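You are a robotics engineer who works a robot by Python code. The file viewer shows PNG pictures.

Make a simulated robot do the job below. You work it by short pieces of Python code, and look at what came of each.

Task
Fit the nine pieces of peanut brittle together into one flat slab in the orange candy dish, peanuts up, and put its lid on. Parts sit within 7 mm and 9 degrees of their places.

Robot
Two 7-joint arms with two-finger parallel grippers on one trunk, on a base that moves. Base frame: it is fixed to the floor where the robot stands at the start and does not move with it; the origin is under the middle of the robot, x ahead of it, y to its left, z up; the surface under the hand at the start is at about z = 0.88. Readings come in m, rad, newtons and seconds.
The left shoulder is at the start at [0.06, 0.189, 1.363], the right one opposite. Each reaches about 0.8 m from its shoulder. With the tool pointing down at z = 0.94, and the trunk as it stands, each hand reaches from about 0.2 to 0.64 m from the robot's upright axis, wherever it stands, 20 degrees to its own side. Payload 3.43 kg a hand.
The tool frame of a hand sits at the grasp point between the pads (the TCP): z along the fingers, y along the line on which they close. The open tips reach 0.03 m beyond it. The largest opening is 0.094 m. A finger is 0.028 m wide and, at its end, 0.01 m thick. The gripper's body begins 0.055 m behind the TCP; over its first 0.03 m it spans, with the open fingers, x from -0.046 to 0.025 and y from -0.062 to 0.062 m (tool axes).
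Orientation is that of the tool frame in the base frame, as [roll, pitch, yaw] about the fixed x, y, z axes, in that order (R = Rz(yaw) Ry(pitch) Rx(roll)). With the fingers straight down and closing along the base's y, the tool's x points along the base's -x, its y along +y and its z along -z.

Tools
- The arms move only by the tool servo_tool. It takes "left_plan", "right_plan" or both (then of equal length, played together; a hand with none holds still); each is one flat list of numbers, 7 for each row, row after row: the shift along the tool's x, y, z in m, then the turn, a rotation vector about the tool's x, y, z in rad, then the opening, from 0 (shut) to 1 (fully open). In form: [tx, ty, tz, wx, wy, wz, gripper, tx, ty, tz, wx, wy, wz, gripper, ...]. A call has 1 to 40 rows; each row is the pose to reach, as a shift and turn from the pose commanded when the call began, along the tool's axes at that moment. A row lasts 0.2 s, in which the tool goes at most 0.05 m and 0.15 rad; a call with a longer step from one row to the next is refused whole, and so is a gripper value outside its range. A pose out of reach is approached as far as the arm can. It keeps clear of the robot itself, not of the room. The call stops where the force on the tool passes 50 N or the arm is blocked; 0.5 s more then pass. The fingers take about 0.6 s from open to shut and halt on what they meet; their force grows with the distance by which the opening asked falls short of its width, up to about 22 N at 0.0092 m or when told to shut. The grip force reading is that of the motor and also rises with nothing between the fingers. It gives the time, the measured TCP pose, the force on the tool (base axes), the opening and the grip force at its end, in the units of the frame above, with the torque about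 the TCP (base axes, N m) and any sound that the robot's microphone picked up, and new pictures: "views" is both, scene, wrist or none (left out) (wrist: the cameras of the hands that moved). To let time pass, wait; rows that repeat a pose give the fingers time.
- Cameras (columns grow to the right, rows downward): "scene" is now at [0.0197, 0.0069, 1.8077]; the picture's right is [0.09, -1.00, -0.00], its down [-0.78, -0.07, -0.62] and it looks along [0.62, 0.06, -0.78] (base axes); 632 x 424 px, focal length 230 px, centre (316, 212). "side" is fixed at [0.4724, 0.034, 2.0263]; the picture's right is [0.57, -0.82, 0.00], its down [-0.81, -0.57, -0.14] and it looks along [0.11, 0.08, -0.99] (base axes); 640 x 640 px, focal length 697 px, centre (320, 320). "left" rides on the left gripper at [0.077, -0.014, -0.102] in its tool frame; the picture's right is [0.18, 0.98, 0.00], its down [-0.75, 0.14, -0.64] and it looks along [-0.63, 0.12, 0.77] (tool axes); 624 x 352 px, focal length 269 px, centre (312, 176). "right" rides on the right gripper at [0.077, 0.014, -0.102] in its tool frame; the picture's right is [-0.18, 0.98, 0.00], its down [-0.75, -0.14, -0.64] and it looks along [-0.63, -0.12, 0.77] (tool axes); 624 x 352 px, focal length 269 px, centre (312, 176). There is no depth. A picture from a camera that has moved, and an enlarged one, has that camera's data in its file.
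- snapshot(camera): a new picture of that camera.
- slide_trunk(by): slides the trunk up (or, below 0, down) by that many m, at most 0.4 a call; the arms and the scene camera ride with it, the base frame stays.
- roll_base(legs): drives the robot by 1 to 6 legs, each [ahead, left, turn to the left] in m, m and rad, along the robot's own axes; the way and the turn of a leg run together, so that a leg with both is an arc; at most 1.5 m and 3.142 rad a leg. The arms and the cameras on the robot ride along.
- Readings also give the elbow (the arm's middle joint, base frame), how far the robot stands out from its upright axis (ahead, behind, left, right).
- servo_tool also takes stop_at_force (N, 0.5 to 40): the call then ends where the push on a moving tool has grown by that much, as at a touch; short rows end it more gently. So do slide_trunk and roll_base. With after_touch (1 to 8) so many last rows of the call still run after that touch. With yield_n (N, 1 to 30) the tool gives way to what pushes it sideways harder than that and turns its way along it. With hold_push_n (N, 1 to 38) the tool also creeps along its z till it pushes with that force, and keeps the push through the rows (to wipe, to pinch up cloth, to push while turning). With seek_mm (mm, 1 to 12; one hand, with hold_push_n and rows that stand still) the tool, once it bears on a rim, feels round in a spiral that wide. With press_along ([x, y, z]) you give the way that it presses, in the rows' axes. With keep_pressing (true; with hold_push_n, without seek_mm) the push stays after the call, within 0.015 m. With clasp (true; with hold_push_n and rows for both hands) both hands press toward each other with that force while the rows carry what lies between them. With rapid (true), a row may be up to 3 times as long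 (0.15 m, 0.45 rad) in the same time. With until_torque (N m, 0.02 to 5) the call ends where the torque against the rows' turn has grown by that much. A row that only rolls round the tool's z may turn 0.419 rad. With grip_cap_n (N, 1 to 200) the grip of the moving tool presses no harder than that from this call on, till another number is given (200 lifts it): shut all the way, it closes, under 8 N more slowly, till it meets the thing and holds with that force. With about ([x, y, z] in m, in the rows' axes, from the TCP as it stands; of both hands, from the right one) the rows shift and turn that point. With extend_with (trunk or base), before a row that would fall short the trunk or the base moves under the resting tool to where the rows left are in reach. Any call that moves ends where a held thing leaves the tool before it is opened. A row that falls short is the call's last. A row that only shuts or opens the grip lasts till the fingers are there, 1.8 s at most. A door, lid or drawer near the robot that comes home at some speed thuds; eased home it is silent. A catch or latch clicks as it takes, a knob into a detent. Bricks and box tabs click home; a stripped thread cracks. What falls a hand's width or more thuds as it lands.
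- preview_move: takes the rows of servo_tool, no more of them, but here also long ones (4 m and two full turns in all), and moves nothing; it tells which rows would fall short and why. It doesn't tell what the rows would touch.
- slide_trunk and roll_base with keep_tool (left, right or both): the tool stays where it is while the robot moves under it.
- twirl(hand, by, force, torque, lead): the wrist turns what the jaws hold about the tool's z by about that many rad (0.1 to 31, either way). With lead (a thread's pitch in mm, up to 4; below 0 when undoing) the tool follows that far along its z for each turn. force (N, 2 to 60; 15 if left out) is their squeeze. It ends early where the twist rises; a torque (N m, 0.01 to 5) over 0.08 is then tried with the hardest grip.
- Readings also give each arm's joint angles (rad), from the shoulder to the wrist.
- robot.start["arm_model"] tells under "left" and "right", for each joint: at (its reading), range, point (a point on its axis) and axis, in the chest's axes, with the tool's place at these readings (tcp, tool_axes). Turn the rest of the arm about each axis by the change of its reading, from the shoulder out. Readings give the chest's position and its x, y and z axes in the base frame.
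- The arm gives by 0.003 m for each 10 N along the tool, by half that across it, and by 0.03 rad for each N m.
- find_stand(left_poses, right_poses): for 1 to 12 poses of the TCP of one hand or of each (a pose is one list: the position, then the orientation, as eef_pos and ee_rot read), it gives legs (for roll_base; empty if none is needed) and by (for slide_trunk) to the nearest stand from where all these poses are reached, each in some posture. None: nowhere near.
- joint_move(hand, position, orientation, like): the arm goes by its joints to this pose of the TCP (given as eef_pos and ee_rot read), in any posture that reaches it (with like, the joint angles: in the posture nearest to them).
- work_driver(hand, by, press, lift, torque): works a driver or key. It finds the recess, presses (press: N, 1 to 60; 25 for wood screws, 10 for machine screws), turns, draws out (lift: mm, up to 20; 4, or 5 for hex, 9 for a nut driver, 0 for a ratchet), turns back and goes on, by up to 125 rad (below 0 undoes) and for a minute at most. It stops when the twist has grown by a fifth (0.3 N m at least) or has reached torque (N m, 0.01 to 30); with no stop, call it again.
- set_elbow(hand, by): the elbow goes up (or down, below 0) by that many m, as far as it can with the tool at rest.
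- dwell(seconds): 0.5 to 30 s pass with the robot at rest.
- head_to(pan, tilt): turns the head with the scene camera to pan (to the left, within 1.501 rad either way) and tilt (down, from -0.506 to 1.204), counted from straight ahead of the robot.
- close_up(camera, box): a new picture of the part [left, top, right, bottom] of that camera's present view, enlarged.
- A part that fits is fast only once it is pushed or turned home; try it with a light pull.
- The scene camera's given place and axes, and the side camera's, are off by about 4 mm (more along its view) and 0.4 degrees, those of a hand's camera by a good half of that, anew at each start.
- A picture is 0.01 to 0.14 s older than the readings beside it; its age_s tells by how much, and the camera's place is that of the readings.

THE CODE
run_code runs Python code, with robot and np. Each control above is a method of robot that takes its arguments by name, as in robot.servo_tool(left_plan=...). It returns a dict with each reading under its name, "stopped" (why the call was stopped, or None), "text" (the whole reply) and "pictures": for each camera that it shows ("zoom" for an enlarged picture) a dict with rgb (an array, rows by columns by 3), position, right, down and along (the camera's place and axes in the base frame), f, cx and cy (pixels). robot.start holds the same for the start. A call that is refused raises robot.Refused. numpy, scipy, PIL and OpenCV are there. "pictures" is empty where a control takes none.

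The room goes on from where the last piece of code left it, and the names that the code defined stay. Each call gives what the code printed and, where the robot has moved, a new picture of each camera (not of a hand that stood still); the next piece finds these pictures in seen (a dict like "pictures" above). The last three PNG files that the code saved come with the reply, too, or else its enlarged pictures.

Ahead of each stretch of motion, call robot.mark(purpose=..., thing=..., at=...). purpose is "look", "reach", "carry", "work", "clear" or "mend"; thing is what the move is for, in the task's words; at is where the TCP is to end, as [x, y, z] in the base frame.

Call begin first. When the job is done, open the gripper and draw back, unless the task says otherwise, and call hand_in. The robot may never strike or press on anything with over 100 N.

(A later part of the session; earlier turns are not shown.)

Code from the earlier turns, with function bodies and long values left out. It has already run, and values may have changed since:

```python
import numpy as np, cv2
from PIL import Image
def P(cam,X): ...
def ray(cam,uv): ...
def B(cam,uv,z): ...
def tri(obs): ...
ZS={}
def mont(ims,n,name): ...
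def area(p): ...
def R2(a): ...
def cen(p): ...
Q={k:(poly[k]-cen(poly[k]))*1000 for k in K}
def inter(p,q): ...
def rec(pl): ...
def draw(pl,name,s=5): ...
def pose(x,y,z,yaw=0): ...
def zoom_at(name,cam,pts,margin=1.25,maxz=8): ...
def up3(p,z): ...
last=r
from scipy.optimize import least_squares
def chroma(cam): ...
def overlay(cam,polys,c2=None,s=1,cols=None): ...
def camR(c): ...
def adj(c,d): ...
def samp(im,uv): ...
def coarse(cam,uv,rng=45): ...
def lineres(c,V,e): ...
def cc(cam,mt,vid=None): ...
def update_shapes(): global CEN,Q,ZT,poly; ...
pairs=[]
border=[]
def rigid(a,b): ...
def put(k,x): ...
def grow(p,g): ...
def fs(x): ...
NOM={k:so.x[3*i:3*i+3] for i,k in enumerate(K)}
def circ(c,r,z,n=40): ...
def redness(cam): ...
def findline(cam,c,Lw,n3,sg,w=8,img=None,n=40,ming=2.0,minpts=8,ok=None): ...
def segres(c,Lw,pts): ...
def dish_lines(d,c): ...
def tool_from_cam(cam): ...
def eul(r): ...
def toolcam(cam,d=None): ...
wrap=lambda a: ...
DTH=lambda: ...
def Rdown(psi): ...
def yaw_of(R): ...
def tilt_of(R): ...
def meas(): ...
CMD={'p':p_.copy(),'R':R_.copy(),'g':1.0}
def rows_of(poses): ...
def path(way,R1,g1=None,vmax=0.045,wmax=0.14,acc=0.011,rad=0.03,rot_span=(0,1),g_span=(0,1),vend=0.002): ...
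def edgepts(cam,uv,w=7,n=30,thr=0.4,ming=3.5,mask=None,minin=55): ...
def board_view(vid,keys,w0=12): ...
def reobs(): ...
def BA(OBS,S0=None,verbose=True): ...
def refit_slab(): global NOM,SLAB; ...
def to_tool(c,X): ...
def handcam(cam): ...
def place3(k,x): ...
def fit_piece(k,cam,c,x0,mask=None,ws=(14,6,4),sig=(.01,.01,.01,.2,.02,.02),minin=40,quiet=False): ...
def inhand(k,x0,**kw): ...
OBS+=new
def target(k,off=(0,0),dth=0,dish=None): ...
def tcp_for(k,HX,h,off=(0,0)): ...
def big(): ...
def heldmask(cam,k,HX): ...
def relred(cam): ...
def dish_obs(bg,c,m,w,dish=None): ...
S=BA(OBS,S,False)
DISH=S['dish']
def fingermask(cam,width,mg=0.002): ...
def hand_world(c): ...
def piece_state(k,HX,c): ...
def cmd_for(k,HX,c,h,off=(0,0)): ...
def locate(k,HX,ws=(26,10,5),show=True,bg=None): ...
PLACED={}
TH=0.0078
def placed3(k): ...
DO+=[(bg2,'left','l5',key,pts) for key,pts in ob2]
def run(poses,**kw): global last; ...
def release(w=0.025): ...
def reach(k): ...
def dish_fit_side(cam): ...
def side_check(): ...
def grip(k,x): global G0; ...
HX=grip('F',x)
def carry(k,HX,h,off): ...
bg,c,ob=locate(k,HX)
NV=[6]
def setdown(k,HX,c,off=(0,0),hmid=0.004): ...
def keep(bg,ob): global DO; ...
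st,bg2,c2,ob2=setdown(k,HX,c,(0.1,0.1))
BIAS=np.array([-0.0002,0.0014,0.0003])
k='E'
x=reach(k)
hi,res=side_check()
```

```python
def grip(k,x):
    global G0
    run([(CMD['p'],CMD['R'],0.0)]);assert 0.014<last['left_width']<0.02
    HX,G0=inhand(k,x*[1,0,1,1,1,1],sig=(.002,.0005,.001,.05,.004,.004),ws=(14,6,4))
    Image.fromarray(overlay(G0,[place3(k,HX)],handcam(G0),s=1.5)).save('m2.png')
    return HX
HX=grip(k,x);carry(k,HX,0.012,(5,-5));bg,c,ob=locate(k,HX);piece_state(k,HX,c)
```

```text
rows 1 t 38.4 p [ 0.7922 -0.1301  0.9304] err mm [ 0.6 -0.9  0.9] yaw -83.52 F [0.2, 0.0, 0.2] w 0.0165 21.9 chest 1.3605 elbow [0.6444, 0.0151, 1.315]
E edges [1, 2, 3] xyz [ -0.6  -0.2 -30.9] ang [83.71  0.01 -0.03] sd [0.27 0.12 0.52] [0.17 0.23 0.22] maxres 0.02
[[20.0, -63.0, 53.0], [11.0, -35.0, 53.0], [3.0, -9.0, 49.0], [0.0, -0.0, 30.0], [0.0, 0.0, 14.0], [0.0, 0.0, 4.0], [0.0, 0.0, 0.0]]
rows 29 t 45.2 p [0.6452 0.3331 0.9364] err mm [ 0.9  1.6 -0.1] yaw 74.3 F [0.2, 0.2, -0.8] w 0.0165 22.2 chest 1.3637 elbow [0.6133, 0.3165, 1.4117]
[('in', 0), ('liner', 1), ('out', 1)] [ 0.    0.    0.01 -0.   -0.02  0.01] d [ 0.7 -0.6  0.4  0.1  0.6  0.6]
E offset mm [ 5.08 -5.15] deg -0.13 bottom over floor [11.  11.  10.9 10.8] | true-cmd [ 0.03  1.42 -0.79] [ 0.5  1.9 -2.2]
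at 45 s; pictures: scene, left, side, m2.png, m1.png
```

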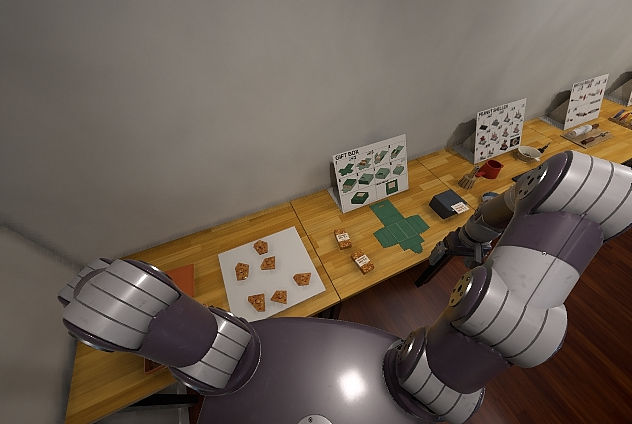

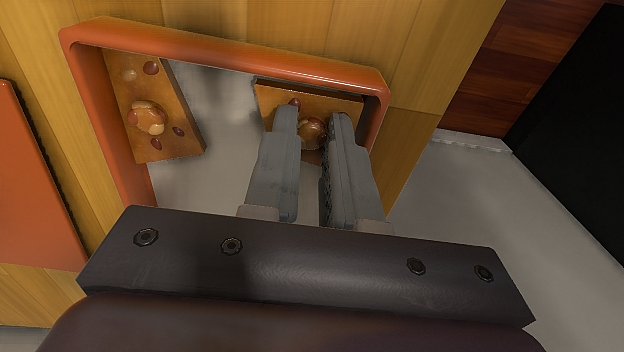

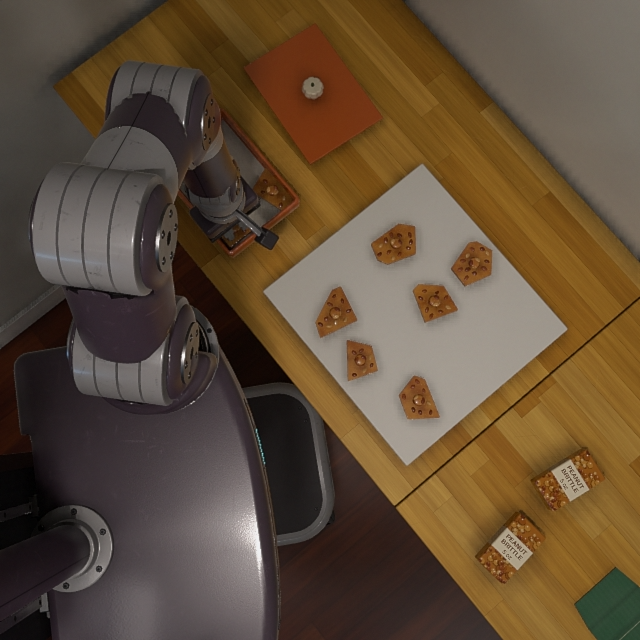

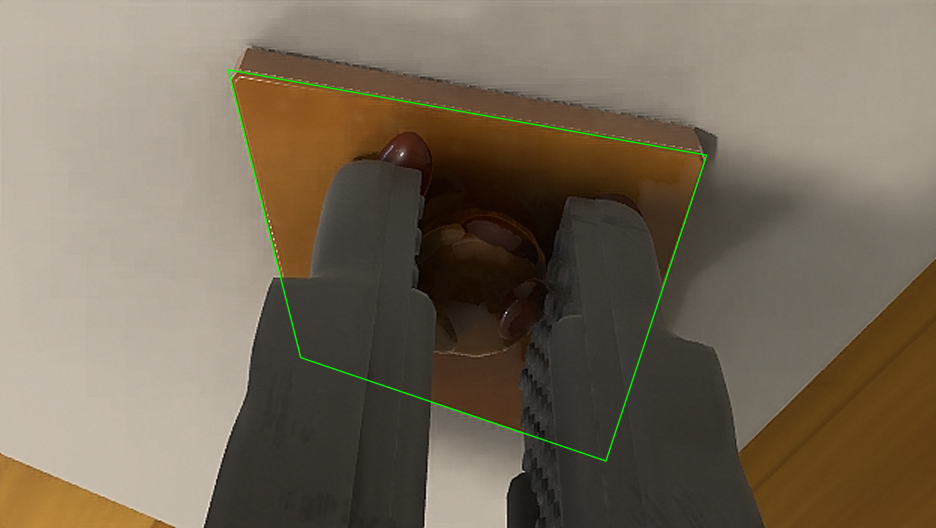

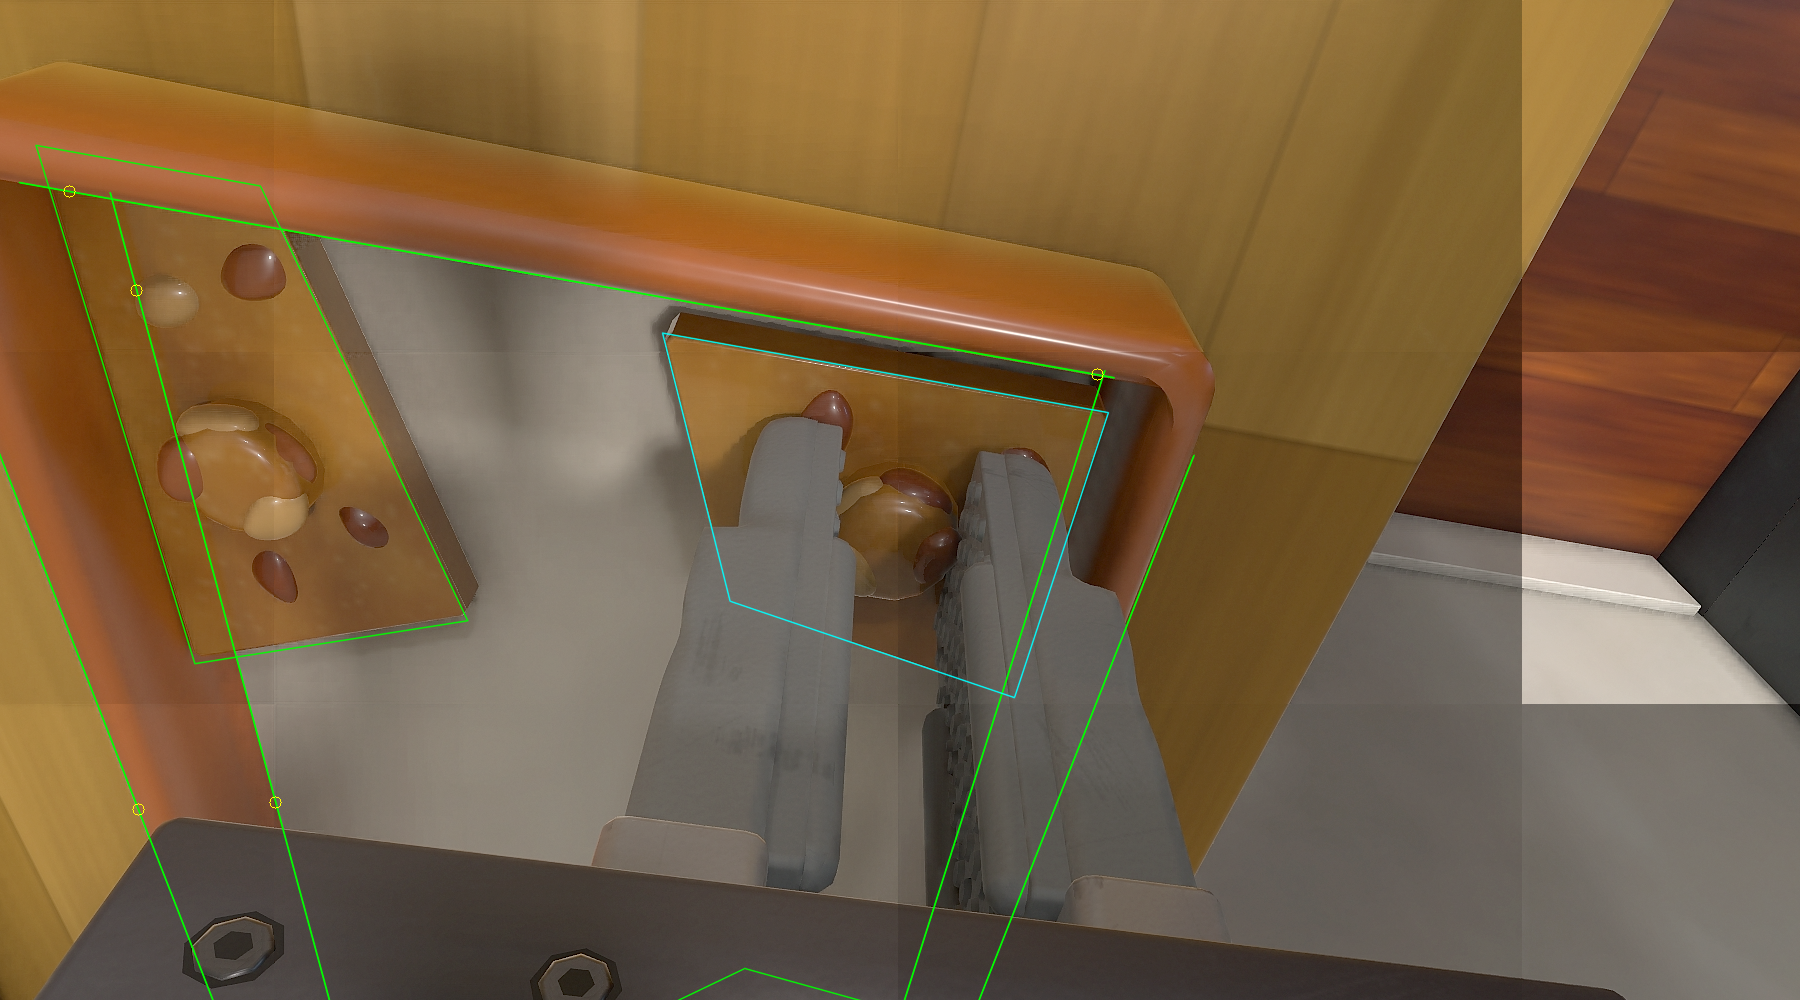

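```python
def placedmask(cam,c,skip=None,knobs_only=False):
    m=np.zeros(cam['rgb'].shape[:2],np.uint8)
    for j in PLACED:
        X=placed3(j);ce=cen(X[:,:2]);z=X[0,2]
        sets=[np.r_[circ(ce,0.0105,z),circ(ce,0.0105,z+0.0105)]]
        if j!=skip and not knobs_only: sets.append(np.r_[X,X-[0,0,TH]])
        for Y in sets:
            if ((Y-c['position'])@c['along']).min()>0.02: cv2.fillConvexPoly(m,cv2.convexHull(np.round(P(c,Y)).astype(np.int32)),1)
    return cv2.dilate(m,np.ones((7,7)))
def rimmask(cam,c):
    x,y,th,Wd,Hd,zf,zr=DISH[:7];cs=np.array([[1,1],[1,-1],[-1,-1],[-1,1],[1,1]])*[Wd/2-0.001,Hd/2-0.001]@R2(th).T+[x,y]
    X=up3(np.concatenate([np.linspace(cs[i],cs[i+1],40) for i in range(4)]),zr-0.001);X=X[(X-c['position'])@c['along']>0.015]
    m=np.ones(cam['rgb'].shape[:2],np.uint8);cv2.fillConvexPoly(m,cv2.convexHull(np.round(P(c,X)).astype(np.int32)),0);return m
def dish_obs(bg,c,m,w):
    img=np.where(m>0,np.nan,redness(bg));img2=np.where(placedmask(bg,c)>0,np.nan,img);out=[]
    for key,Lw,n,sg,vis in dish_lines(DISH,c):
        pts=findline(bg,c,Lw,n,sg,w,img=img2 if key[0]=='liner' else img,n=130,ming=1.0) if vis else None
        if pts is not None: out.append((key,pts))
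    return out
FREE=lambda j,i:not any(b[0]==j and b[1]==i for b in border) and not any((p[0]==j and p[1]==i and p[2] in PLACED) or (p[2]==j and p[3]==i and p[0] in PLACED) for p in pairs)
def locate(k,HX,ws=(26,10,5),show=True,bg=None):
    bg=bg or big();m=heldmask(bg,k,HX);d=np.zeros(6)
    for w in ws:
        c=adj(bg,S['left']+d);ob=dish_obs(bg,c,m,w);pe={}
        m2=m|rimmask(bg,c)|placedmask(bg,c,knobs_only=True)
        for j in PLACED:
            if ((placed3(j)-c['position'])@c['along']).min()<0.02: continue
            e=[q for q in edgepts(bg,P(c,placed3(j)),w=min(w,16),mask=m2,n=40,minin=35,ming=2.5) if FREE(j,q[0])]
            if e: pe[j]=e
        def f(d):
            c=adj(bg,S['left']+d);L={q[0]:q[1] for q in dish_lines(DISH,c)}
            return np.concatenate([segres(c,L[key],pts)/0.00015 for key,pts in ob]+[lineres(c,placed3(j),e)/0.00015 for j,e in pe.items()]+[d/np.array([.0012]*3+[.003]*3)])
        so=least_squares(f,d,x_scale=0.001,loss='soft_l1');d=so.x
    print([o[0] for o in ob],{j:[i for i,_ in e[::2]] for j,e in pe.items()},(so.fun[:-6]*0.15).round(2),'d',(d*1000).round(1))
    c=adj(bg,S['left']+d)
    if show:
        im=overlay({'rgb':(255*(bg['rgb']/255.)**0.7).astype(np.uint8)},[q[1] for q in dish_lines(DISH,c) if q[4] and q[0][0]!='liner' and ((q[1]-c['position'])@c['along']).min()>0.005]+[placed3(j) for j in PLACED if ((placed3(j)-c['position'])@c['along']).min()>0.02],c)
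        if k: im=overlay({'rgb':im},[place3(k,HX)],handcam(bg),cols=[(0,255,255)])
        for key,pts in ob:
            for p in pts: cv2.circle(im,(int(p[0]),int(p[1])),6,(255,255,0),1)
        Image.fromarray(im[:950,400:2000]).save('m1.png')
    return bg,c,ob
ob=dish_obs(bg,c,heldmask(bg,k,HX),6);print([o[0] for o in ob]);keep(bg,ob)
S=BA(OBS,S,False);update_shapes();DISH=S['dish'];refit_slab()
def side_fit(hi):
    c=cc(hi,'side');th=DISH[2]+np.pi;res={}
    for k in PLACED:
        x0=np.r_[DISH[:2]+R2(th)@PLACED[k][:2]/1000,DISH[5]+TH,th+PLACED[k][2],0,0]
        x=fit_piece(k,hi,c,x0,mask=rimmask(hi,c),ws=(6,4),sig=(.002,.002,.00001,.05,.0001,.0001),quiet=True,minin=35)
        if x is not None:
            res[k]=np.r_[(x[:2]-DISH[:2])@R2(th)*1000,x[3]-th]
            print(k,'side offset',(res[k][:2]-NOM[k][:2]).round(2),np.degrees(wrap(res[k][2]-NOM[k][2])).round(2),'| had',(PLACED[k][:2]-NOM[k][:2]).round(2))
    return res
PLACED.update(side_fit(hi))
HX=fit_piece(k,G0,handcam(G0),HX,fingermask(G0,0.0185,0.001),ws=(8,4),sig=(.002,.0005,.001,.05,.004,.004))
bg,c,ob=locate(k,HX,bg=bg);piece_state(k,HX,c)
```

```text
[('liner', 1), ('out', 1), ('out', 3)]
l0 G [-0.06 -0.05 -0.03  0.02  0.   -0.03  0.16 -0.4   0.01  0.01]
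l4 I [ 0.06 -0.05  0.02 -0.03 -0.08 -0.04  0.14  0.14 -0.68 -0.08]
rms mm 0.06784450581479073
z [899.1] +- [1.1]
fin [14.2 29.2  0.8 37.4] +- [0.1 0.9 0.2 0.4]
dish [  702.6   392.4 -1841.6   200.5   140.3   885.8   910.4     5.5     2.4     3.2] +- [0.3 0.4 1.2 0.4 0.4 1.1 1.1 0.3 0.5 0.2]
side [-0.3  0.5 -3.8  1.8 -2.9 -2.4] +- [1.4 1.7 1.6 1.4 1.2 1.1]
scene [  1.5   4.  -10.4   1.5   1.2   3. ] +- [1.  1.  1.5 1.5 1.6 1.6]
left [ 0.9 -1.2  2.2 -5.3 -1.3  1.1] +- [0.2 0.6 0.9 1.1 1.2 1.1]
c0 [-0.3  0.2 -0.2  0.1 -0.3  0.3] +- [0.7 0.7 0.6 1.4 1.4 1.4]
c1 [0.4 0.  0.  0.1 0.5 0.2] +- [0.7 0.7 0.6 1.4 1.4 1.4]
l0 [-0.   0.3  1.  -0.6  1.5  0.6] +- [0.5 0.5 0.5 1.1 1.  0.9]
l1 [ 0.7  0.8  0.8 -1.1 -0.8 -1.1] +- [0.5 0.5 0.4 1.4 1.2 0.9]
l2 [ 0.6 -0.1 -1.3  0.1 -1.1  0.2] +- [0.5 0.4 0.4 1.6 1.5 1. ]
l3 [-0.7 -0.1  0.4  0.5  0.3 -0. ] +- [0.5 0.5 0.5 1.8 1.7 1.7]
l4 [-0.6 -0.4 -1.2 -1.2 -0.3 -0.5] +- [0.5 0.5 0.4 1.5 1.3 1.1]
l5 [ 0.2  0.8  0.1 -1.1 -0.1  0.4] +- [0.5 0.5 0.4 1.7 1.7 1.7]
l6 [-0.1 -1.3 -0.3  1.1  0.  -0.2] +- [0.4 0.4 0.4 1.8 1.7 1.5]
l7 [ 0.9  0.2  0.7 -0.8  1.   0.6] +- [0.4 0.4 0.4 1.8 1.7 1.5]
l8 [ 0.5  0.1  0.  -0.2  0.4  0.2] +- [0.4 0.7 0.6 1.8 1.7 1.9]
g,w,h [  0.895  200.3161 140.1941] 0.21084983503983068
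A side offset [-0.5   0.12] 0.01 | had [-0.05 -0.1 ]
F side offset [-0.83  0.26] 0.15 | had [-0.62  0.16]
E edges [1, 2, 3] xyz [ -0.43  -0.1  -31.15] ang [83.74  0.02 -0.02] sd [0.26 0.12 0.51] [0.17 0.23 0.22] maxres 0.02
[('in', 0), ('liner', 1), ('out', 1), ('out', 3)] {'A': [1, 2]} [ 0.11  0.01  0.01  0.03 -0.11 -0.05  0.    0.01  0.07  0.06 -0.12  0.03] d [ 0.5 -0.3 -0.3 -1.3  1.1 -1.9]
E offset mm [ 4.86 -4.64] deg 0.02 bottom over floor [11.8 11.9 11.8 11.7] | true-cmd [0.22 1.33 0.01] [ 1.8  0.5 -0. ]
at 45 s; pictures: m1.png
```

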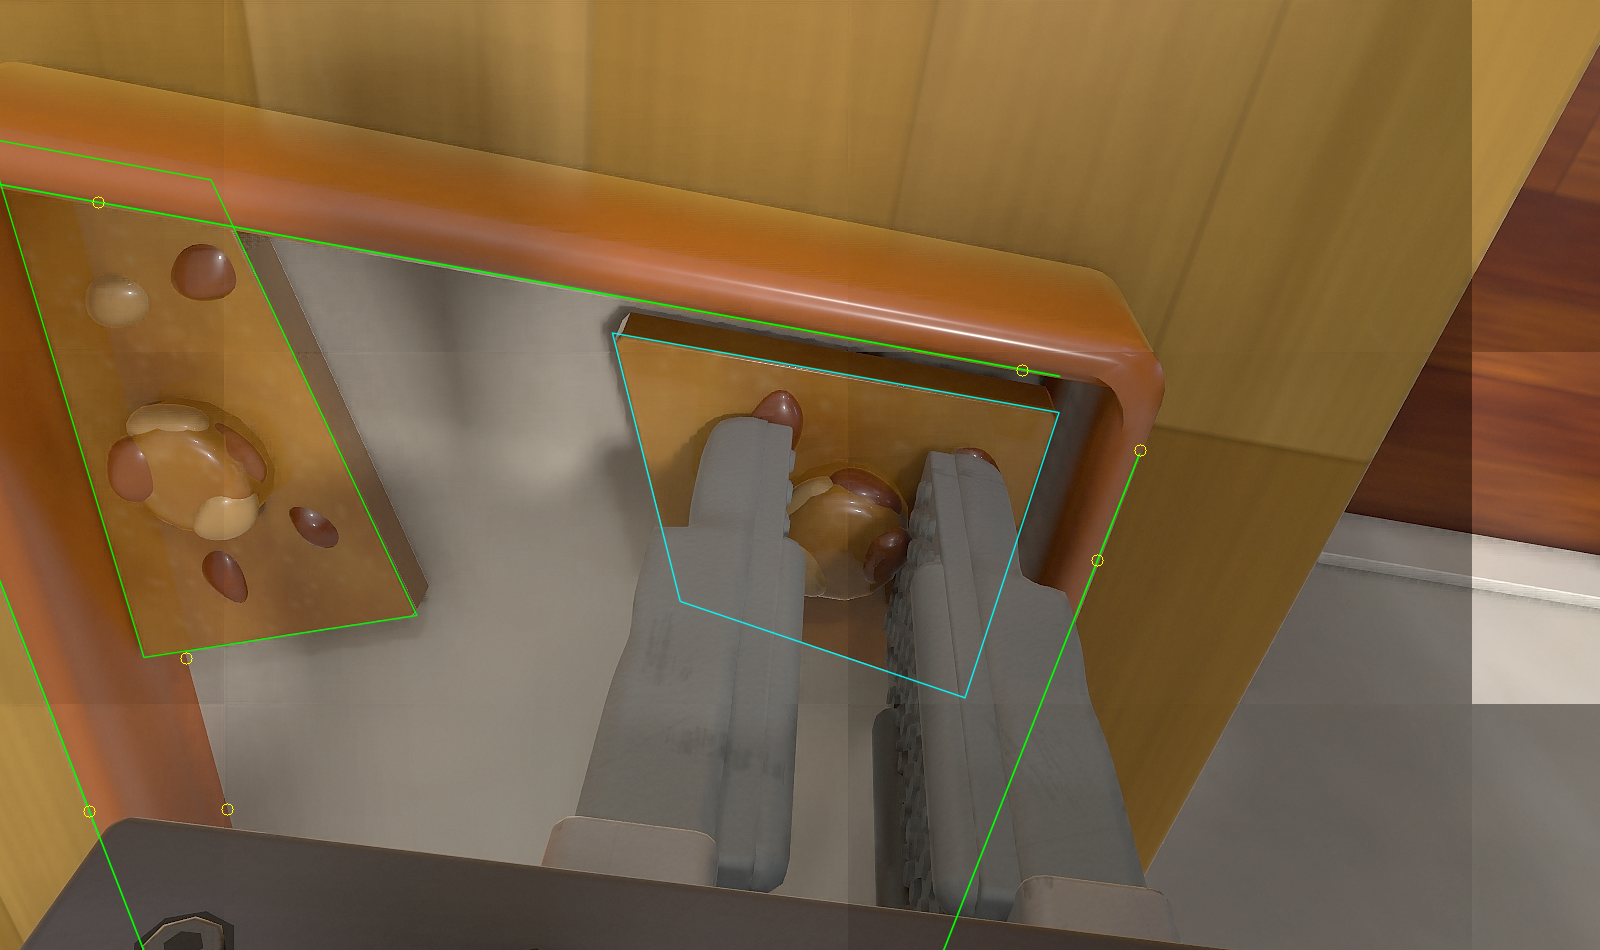

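```python
st,bg2,c2,ob2=setdown(k,HX,c,(-0.2,0.1))
```

```text
STOPPED stopped in row 5 (left hand): the force on the tool changed by as much as was asked; the commanded pose now lies on the row's line, as far along as the tool got
rows 5 t 47.1 p [0.6398 0.3291 0.9258] err mm [1.4 1.1 1.3] yaw 74.32 F [-0.6, -0.6, 0.8] w 0.0165 21.4 chest 1.3619 elbow [0.6025, 0.3094, 1.4042]
[('in', 0), ('liner', 1), ('out', 1)] {'A': [1, 2]} [ 0.13 -0.01 -0.    0.03 -0.08 -0.04  0.02  0.09 -0.11  0.01] d [ 0.8 -0.9  0.5 -1.3  1.3 -0.6]
E offset mm [-0.53 -0.16] deg -0.01 bottom over floor [0.1 0.2 0.1 0.1] | true-cmd [ 0.4   0.92 -0.25] [ 1.1  0.6 -0.2]
at 47 s; pictures: scene, left, side, m1.png
```

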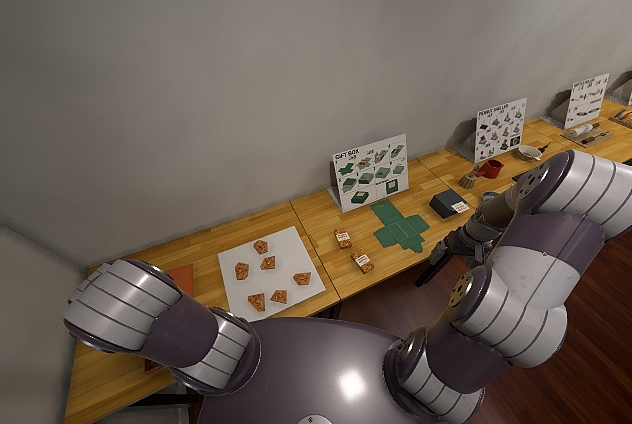

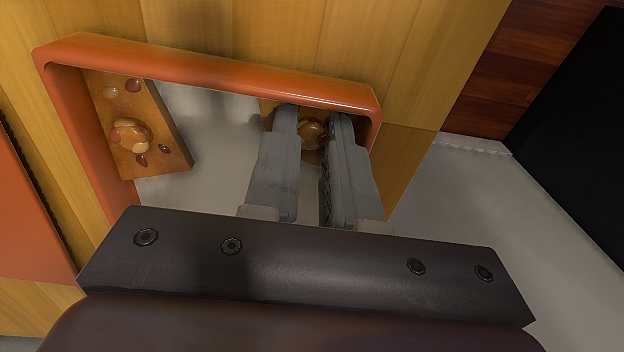

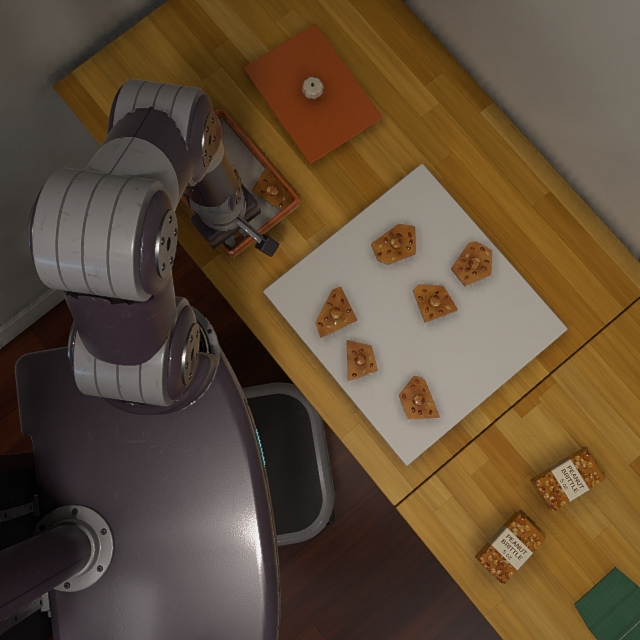

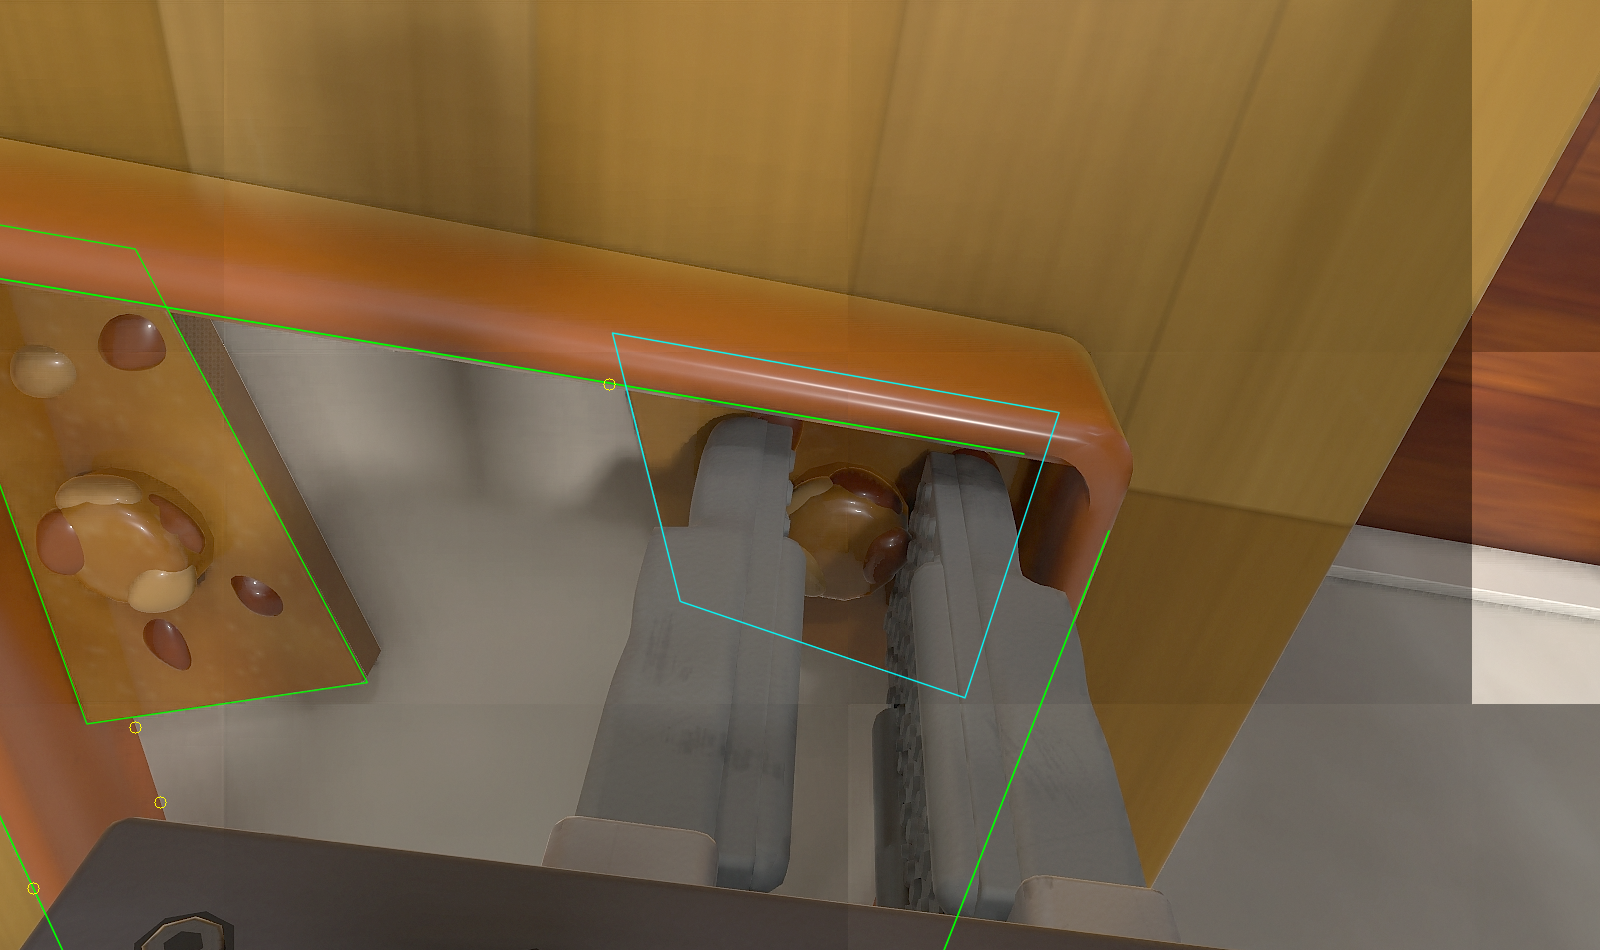

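```python
def side_check(update=True):
    cam=robot.close_up(camera='side',box=[148,102,308,262])['pictures']['zoom']
    a,n=dish_fit_side(cam);b,_=dish_fit_side(ZS['dish']);print('dish moved mm,mrad',((a-b)*1000).round(2),n)
    rows=[np.hstack([robot.close_up(camera='side',box=[148+80*i,102+80*j,228+80*i,182+80*j])['pictures']['zoom']['rgb'] for i in range(2)]) for j in range(2)]
    hi={**{q:cam[q] for q in('position','right','down','along')},'f':697.3*8,'cx':(320-148)*8.,'cy':(320-102)*8.,'rgb':np.vstack(rows)};c=cc(hi,'side')
    res=side_fit(hi)
    if update:
        for j,v in res.items():
            if sum(FREE(j,i) for i in range(len(Q[j])))>=2 and j not in DONE and np.abs(v[:2]-PLACED[j][:2]).max()<1: PLACED[j]=v;DONE.add(j)
    Image.fromarray(overlay({'rgb':(255*(hi['rgb']/255.)**0.7).astype(np.uint8)},[placed3(k) for k in PLACED],c)).save('m3.png')
    return hi,res
DONE={'A','F'}
PLACED[k]=st;BIAS=np.array([0.0002,0.0013,0.0])
release(0.024);k='I';x=reach(k);hi,res=side_check()
```

```text
rows 1 t 47.7 p [0.6394 0.3294 0.9261] err mm [1.  1.4 0.9] yaw 74.34 F [-0.1, 0.3, -0.5] w 0.0236 0.0 chest 1.3615 elbow [0.6001, 0.3062, 1.3967]
rows 19 t 51.8 p [0.6257 0.1143 0.9307] err mm [1.3 0.5 1.6] yaw -29.11 F [0.4, 0.5, 1.6] w 0.0333 0.1 chest 1.3593 elbow [0.5933, 0.1289, 1.4058]
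I edges [0, 1, 2, 3] xyz [ -0.57  -0.13 -30.4 ] ang [29.06 -0.   -0.05] sd [0.11 0.08 0.26] [0.16 0.21 0.21] maxres 0.06
dish moved mm,mrad [-0.11  0.07 -1.08] 2
A side offset [-0.38  0.25] 0.02 | had [-0.5   0.12]
F side offset [-0.76  0.29] 0.13 | had [-0.83  0.26]
E no edges
at 52 s; pictures: scene, left, side, m2.png, m3.png
```

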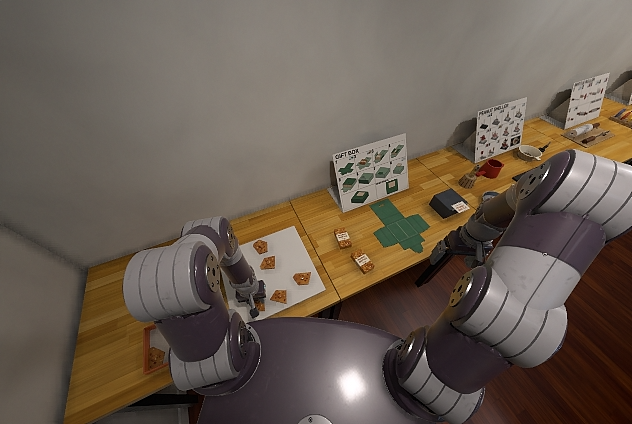

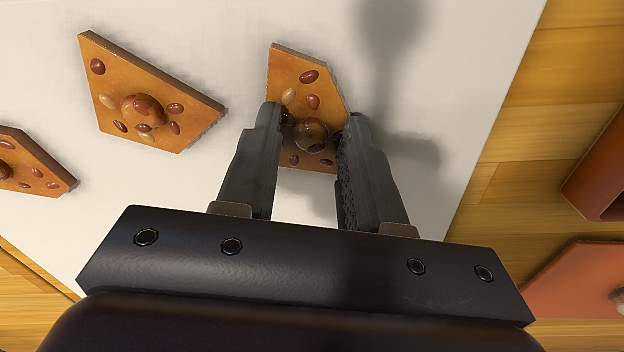

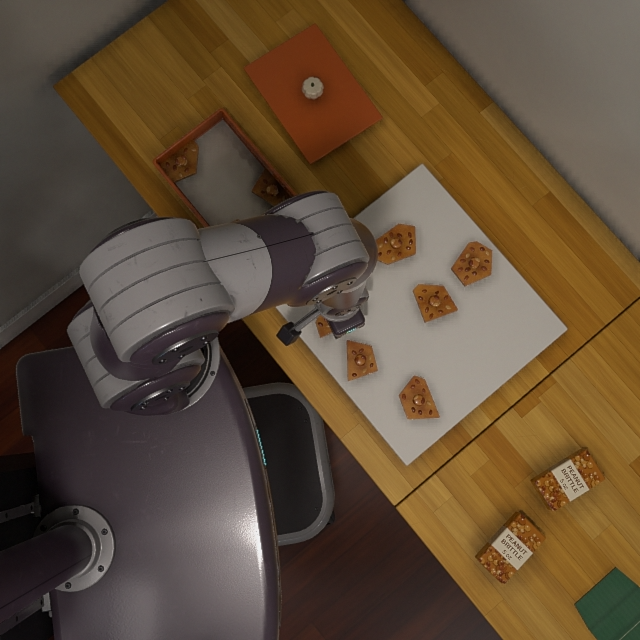

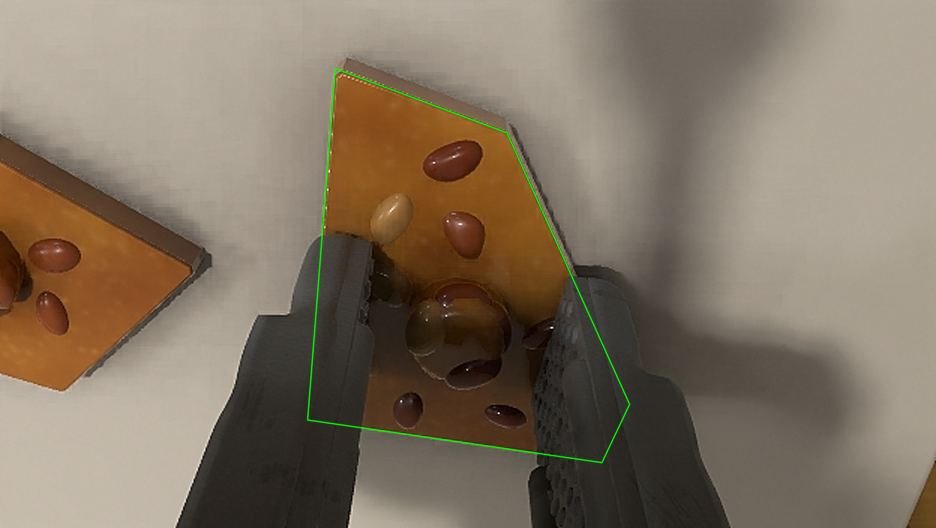

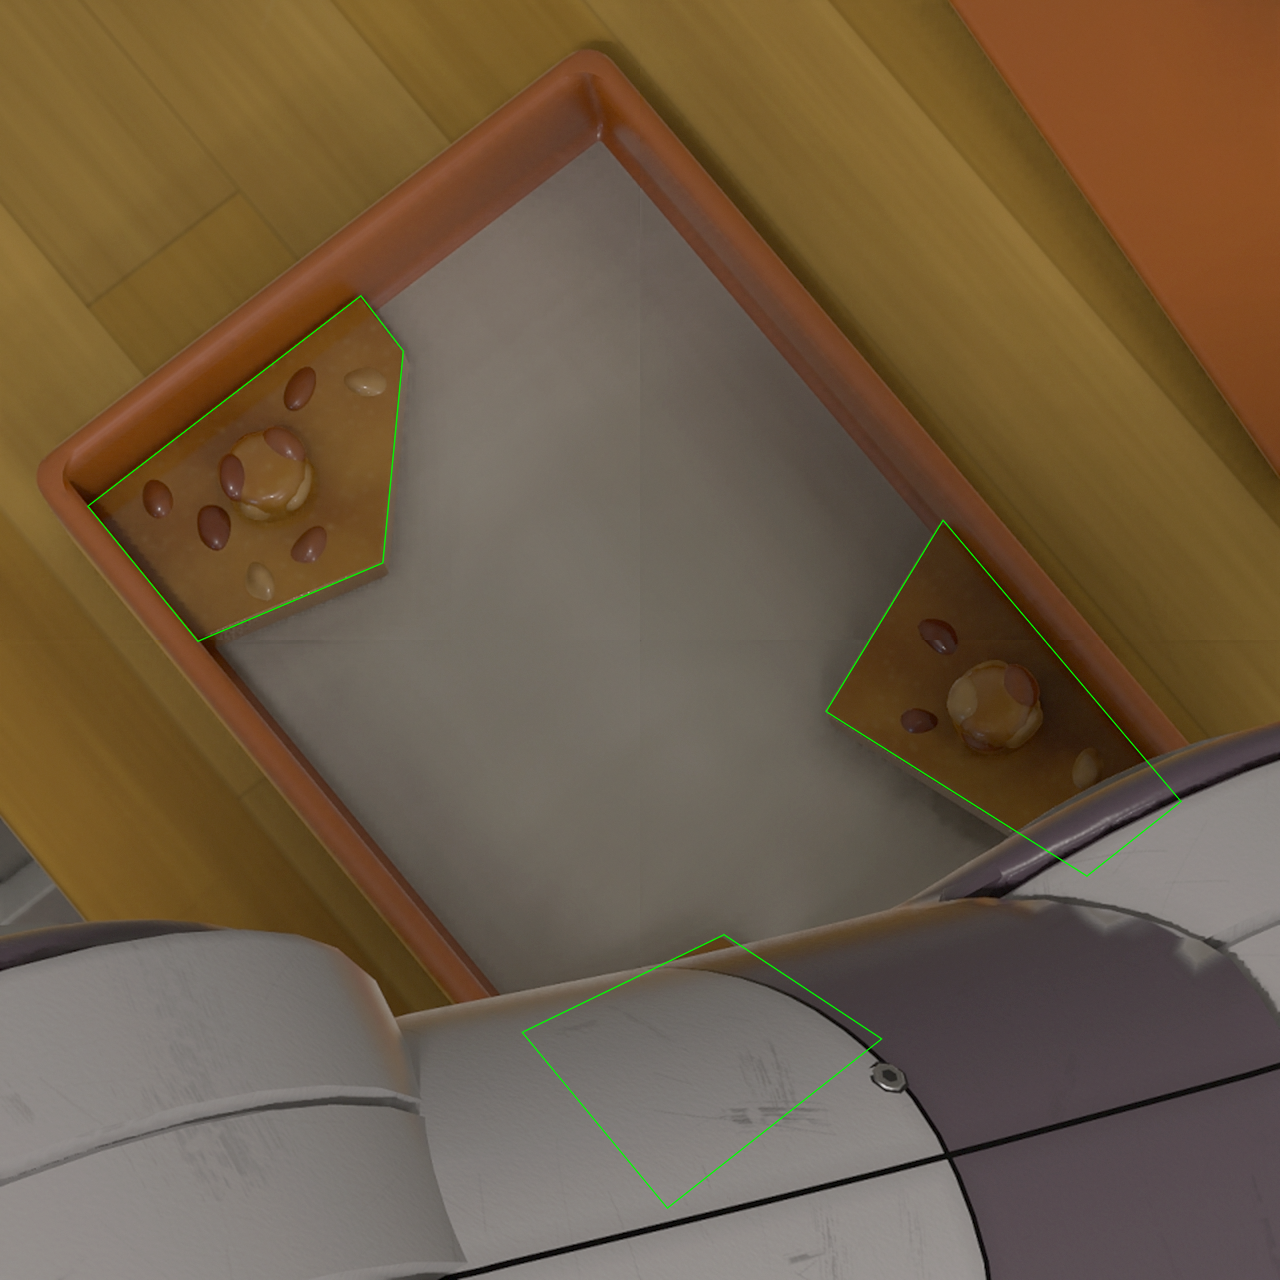

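```python
BB=np.array([0.0004,0.0002,0.0006])
HX=grip(k,x);carry(k,HX,0.0135,(-4,4));bg,c,ob=locate(k,HX);piece_state(k,HX,c)
```

```text
rows 1 t 52.3 p [0.6249 0.1135 0.9297] err mm [ 0.4 -0.4  0.7] yaw -29.06 F [0.9, 0.7, 2.7] w 0.0163 22.2 chest 1.3614 elbow [0.5948, 0.129, 1.4046]
I edges [0, 1, 2, 3] xyz [ -0.11  -0.12 -30.25] ang [29.06  0.   -0.08] sd [0.11 0.07 0.25] [0.15 0.22 0.2 ] maxres 0.02
[[-24.0, -60.0, 53.0], [-14.0, -36.0, 53.0], [-4.0, -10.0, 49.0], [-0.0, -0.0, 30.0], [0.0, 0.0, 14.0], [0.0, 0.0, 4.0], [0.0, 0.0, 0.0]]
rows 21 t 57.4 p [0.7599 0.4477 0.9363] err mm [ 1.9  2.3 -1.1] yaw 74.58 F [-0.9, 0.1, -0.1] w 0.0163 22.3 chest 1.3618 elbow [0.6427, 0.3705, 1.3785]
[('liner', 1), ('out', 1), ('out', 2), ('liner', 3), ('out', 3)] {'F': [2, 3]} [ 0.16  0.17 -0.22 -0.02 -0.11  0.03 -0.08  0.02  0.03 -0.06  0.11  0.15 -0.07 -0.01] d [ 1.1 -0.3 -0.5 -0.3  0.9 -1.4]
I offset mm [-3.33  3.59] deg 0.1 bottom over floor [12.6 12.7 12.7 12.7 12.6] | true-cmd [ 0.72  1.9  -0.84] [-2.  -1.8  1.7]
at 57 s; pictures: scene, left, side, m2.png, m1.png
```

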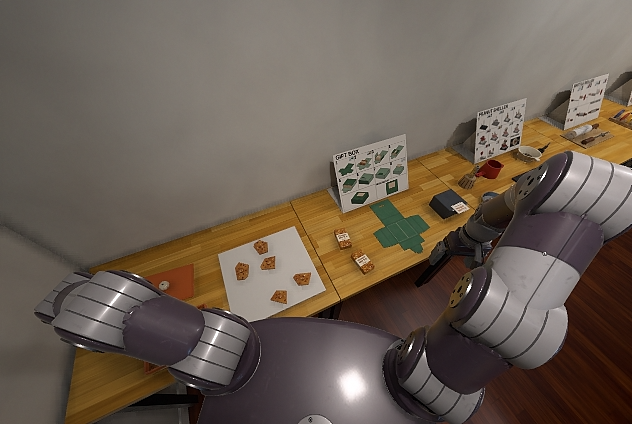

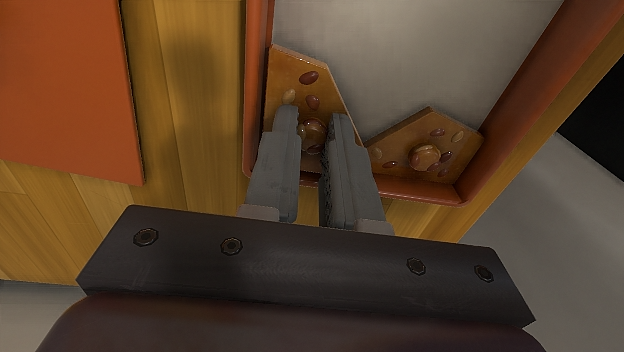

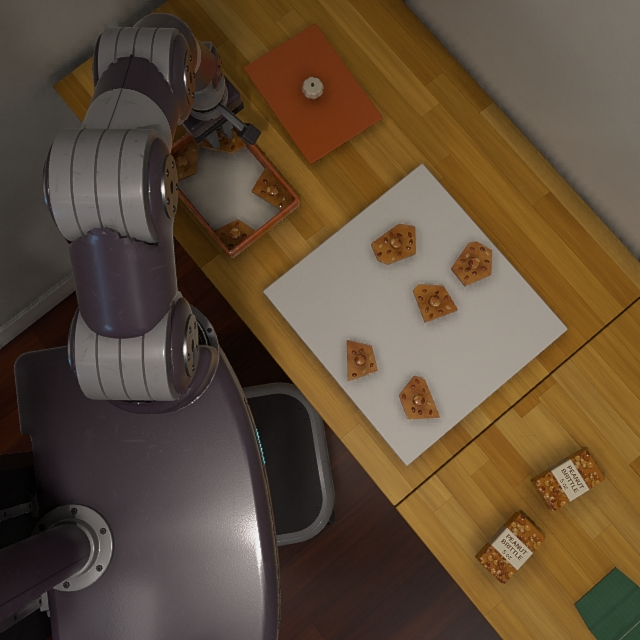

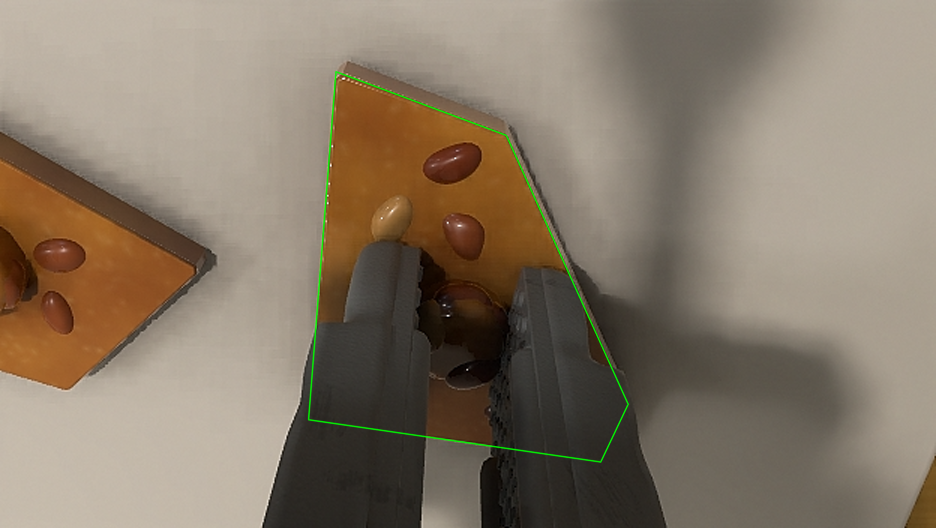

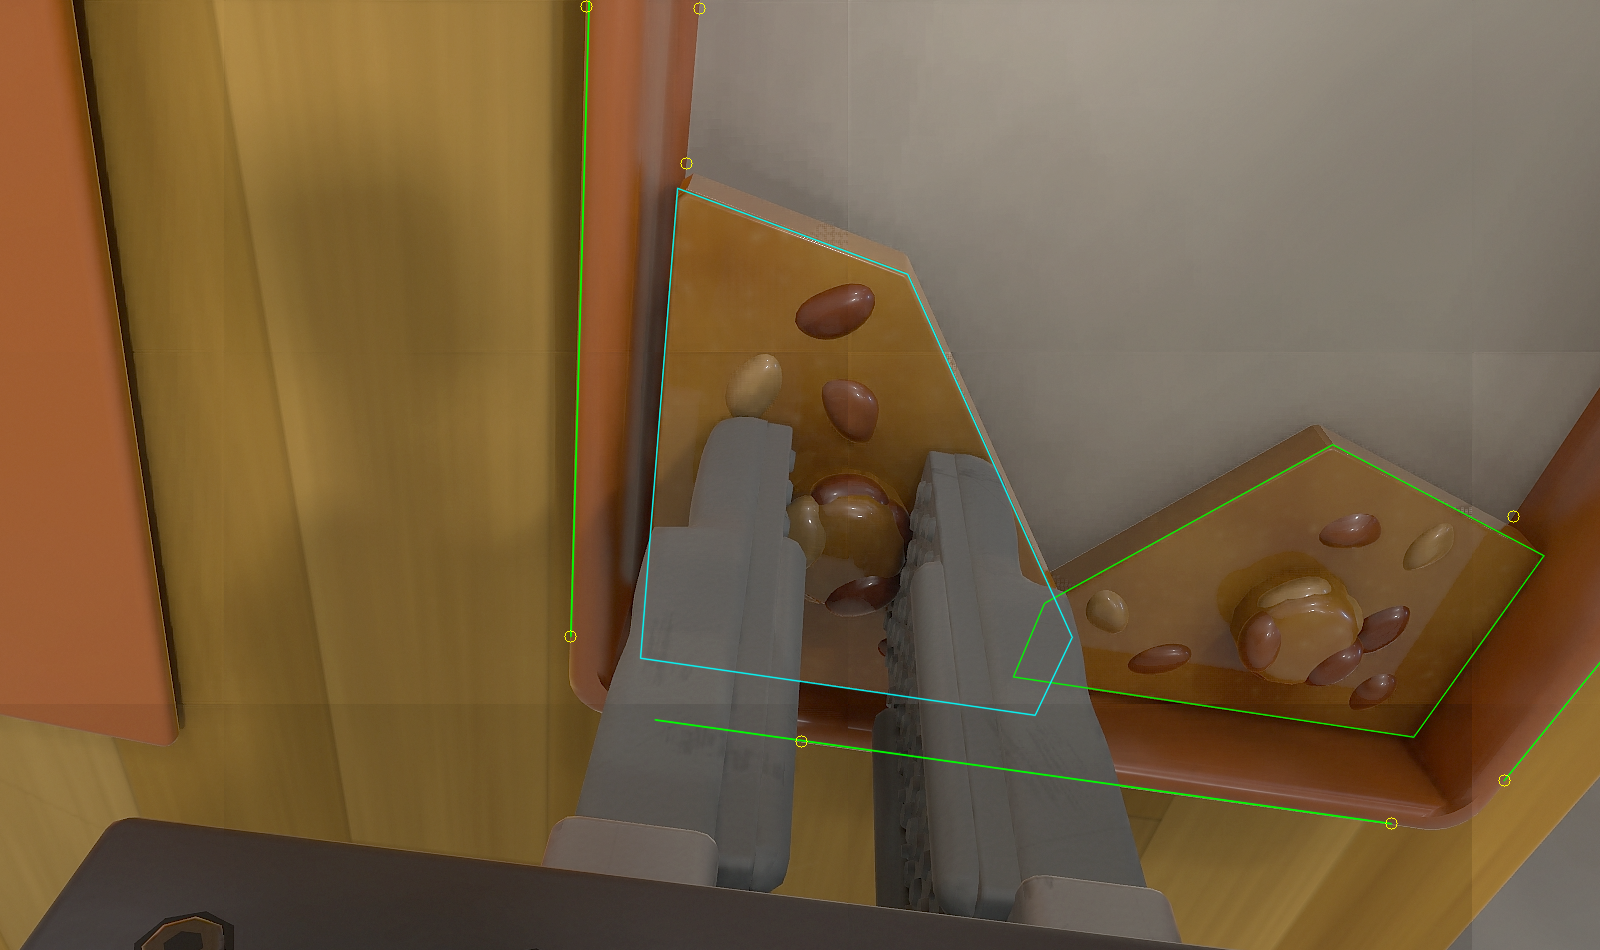

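```python
st,bg2,c2,ob2=setdown(k,HX,c,(0.1,-0.1),hmid=0.0108)
```

```text
rows 5 t 58.8 p [0.7625 0.4481 0.9245] err mm [0.  0.4 0.1] yaw 74.49 F [-0.4, -0.2, -0.3] w 0.0163 21.7 chest 1.3618 elbow [0.6488, 0.369, 1.3652]
[('liner', 1), ('out', 1), ('out', 2), ('liner', 3), ('out', 3)] {'F': [2, 3]} [ 0.2   0.22 -0.16 -0.06 -0.12  0.05 -0.06  0.02  0.03 -0.11  0.08  0.19 -0.03 -0.04] d [-0.5 -0.1  0.6 -1.  -0.2 -3.3]
I offset mm [-1.05 -0.38] deg 0.05 bottom over floor [0.1 0.3 0.2 0.2 0.1] | true-cmd [ 0.6   0.76 -0.37] [-1.7 -2.8  2.6]
at 59 s; pictures: scene, left, side, m1.png
```

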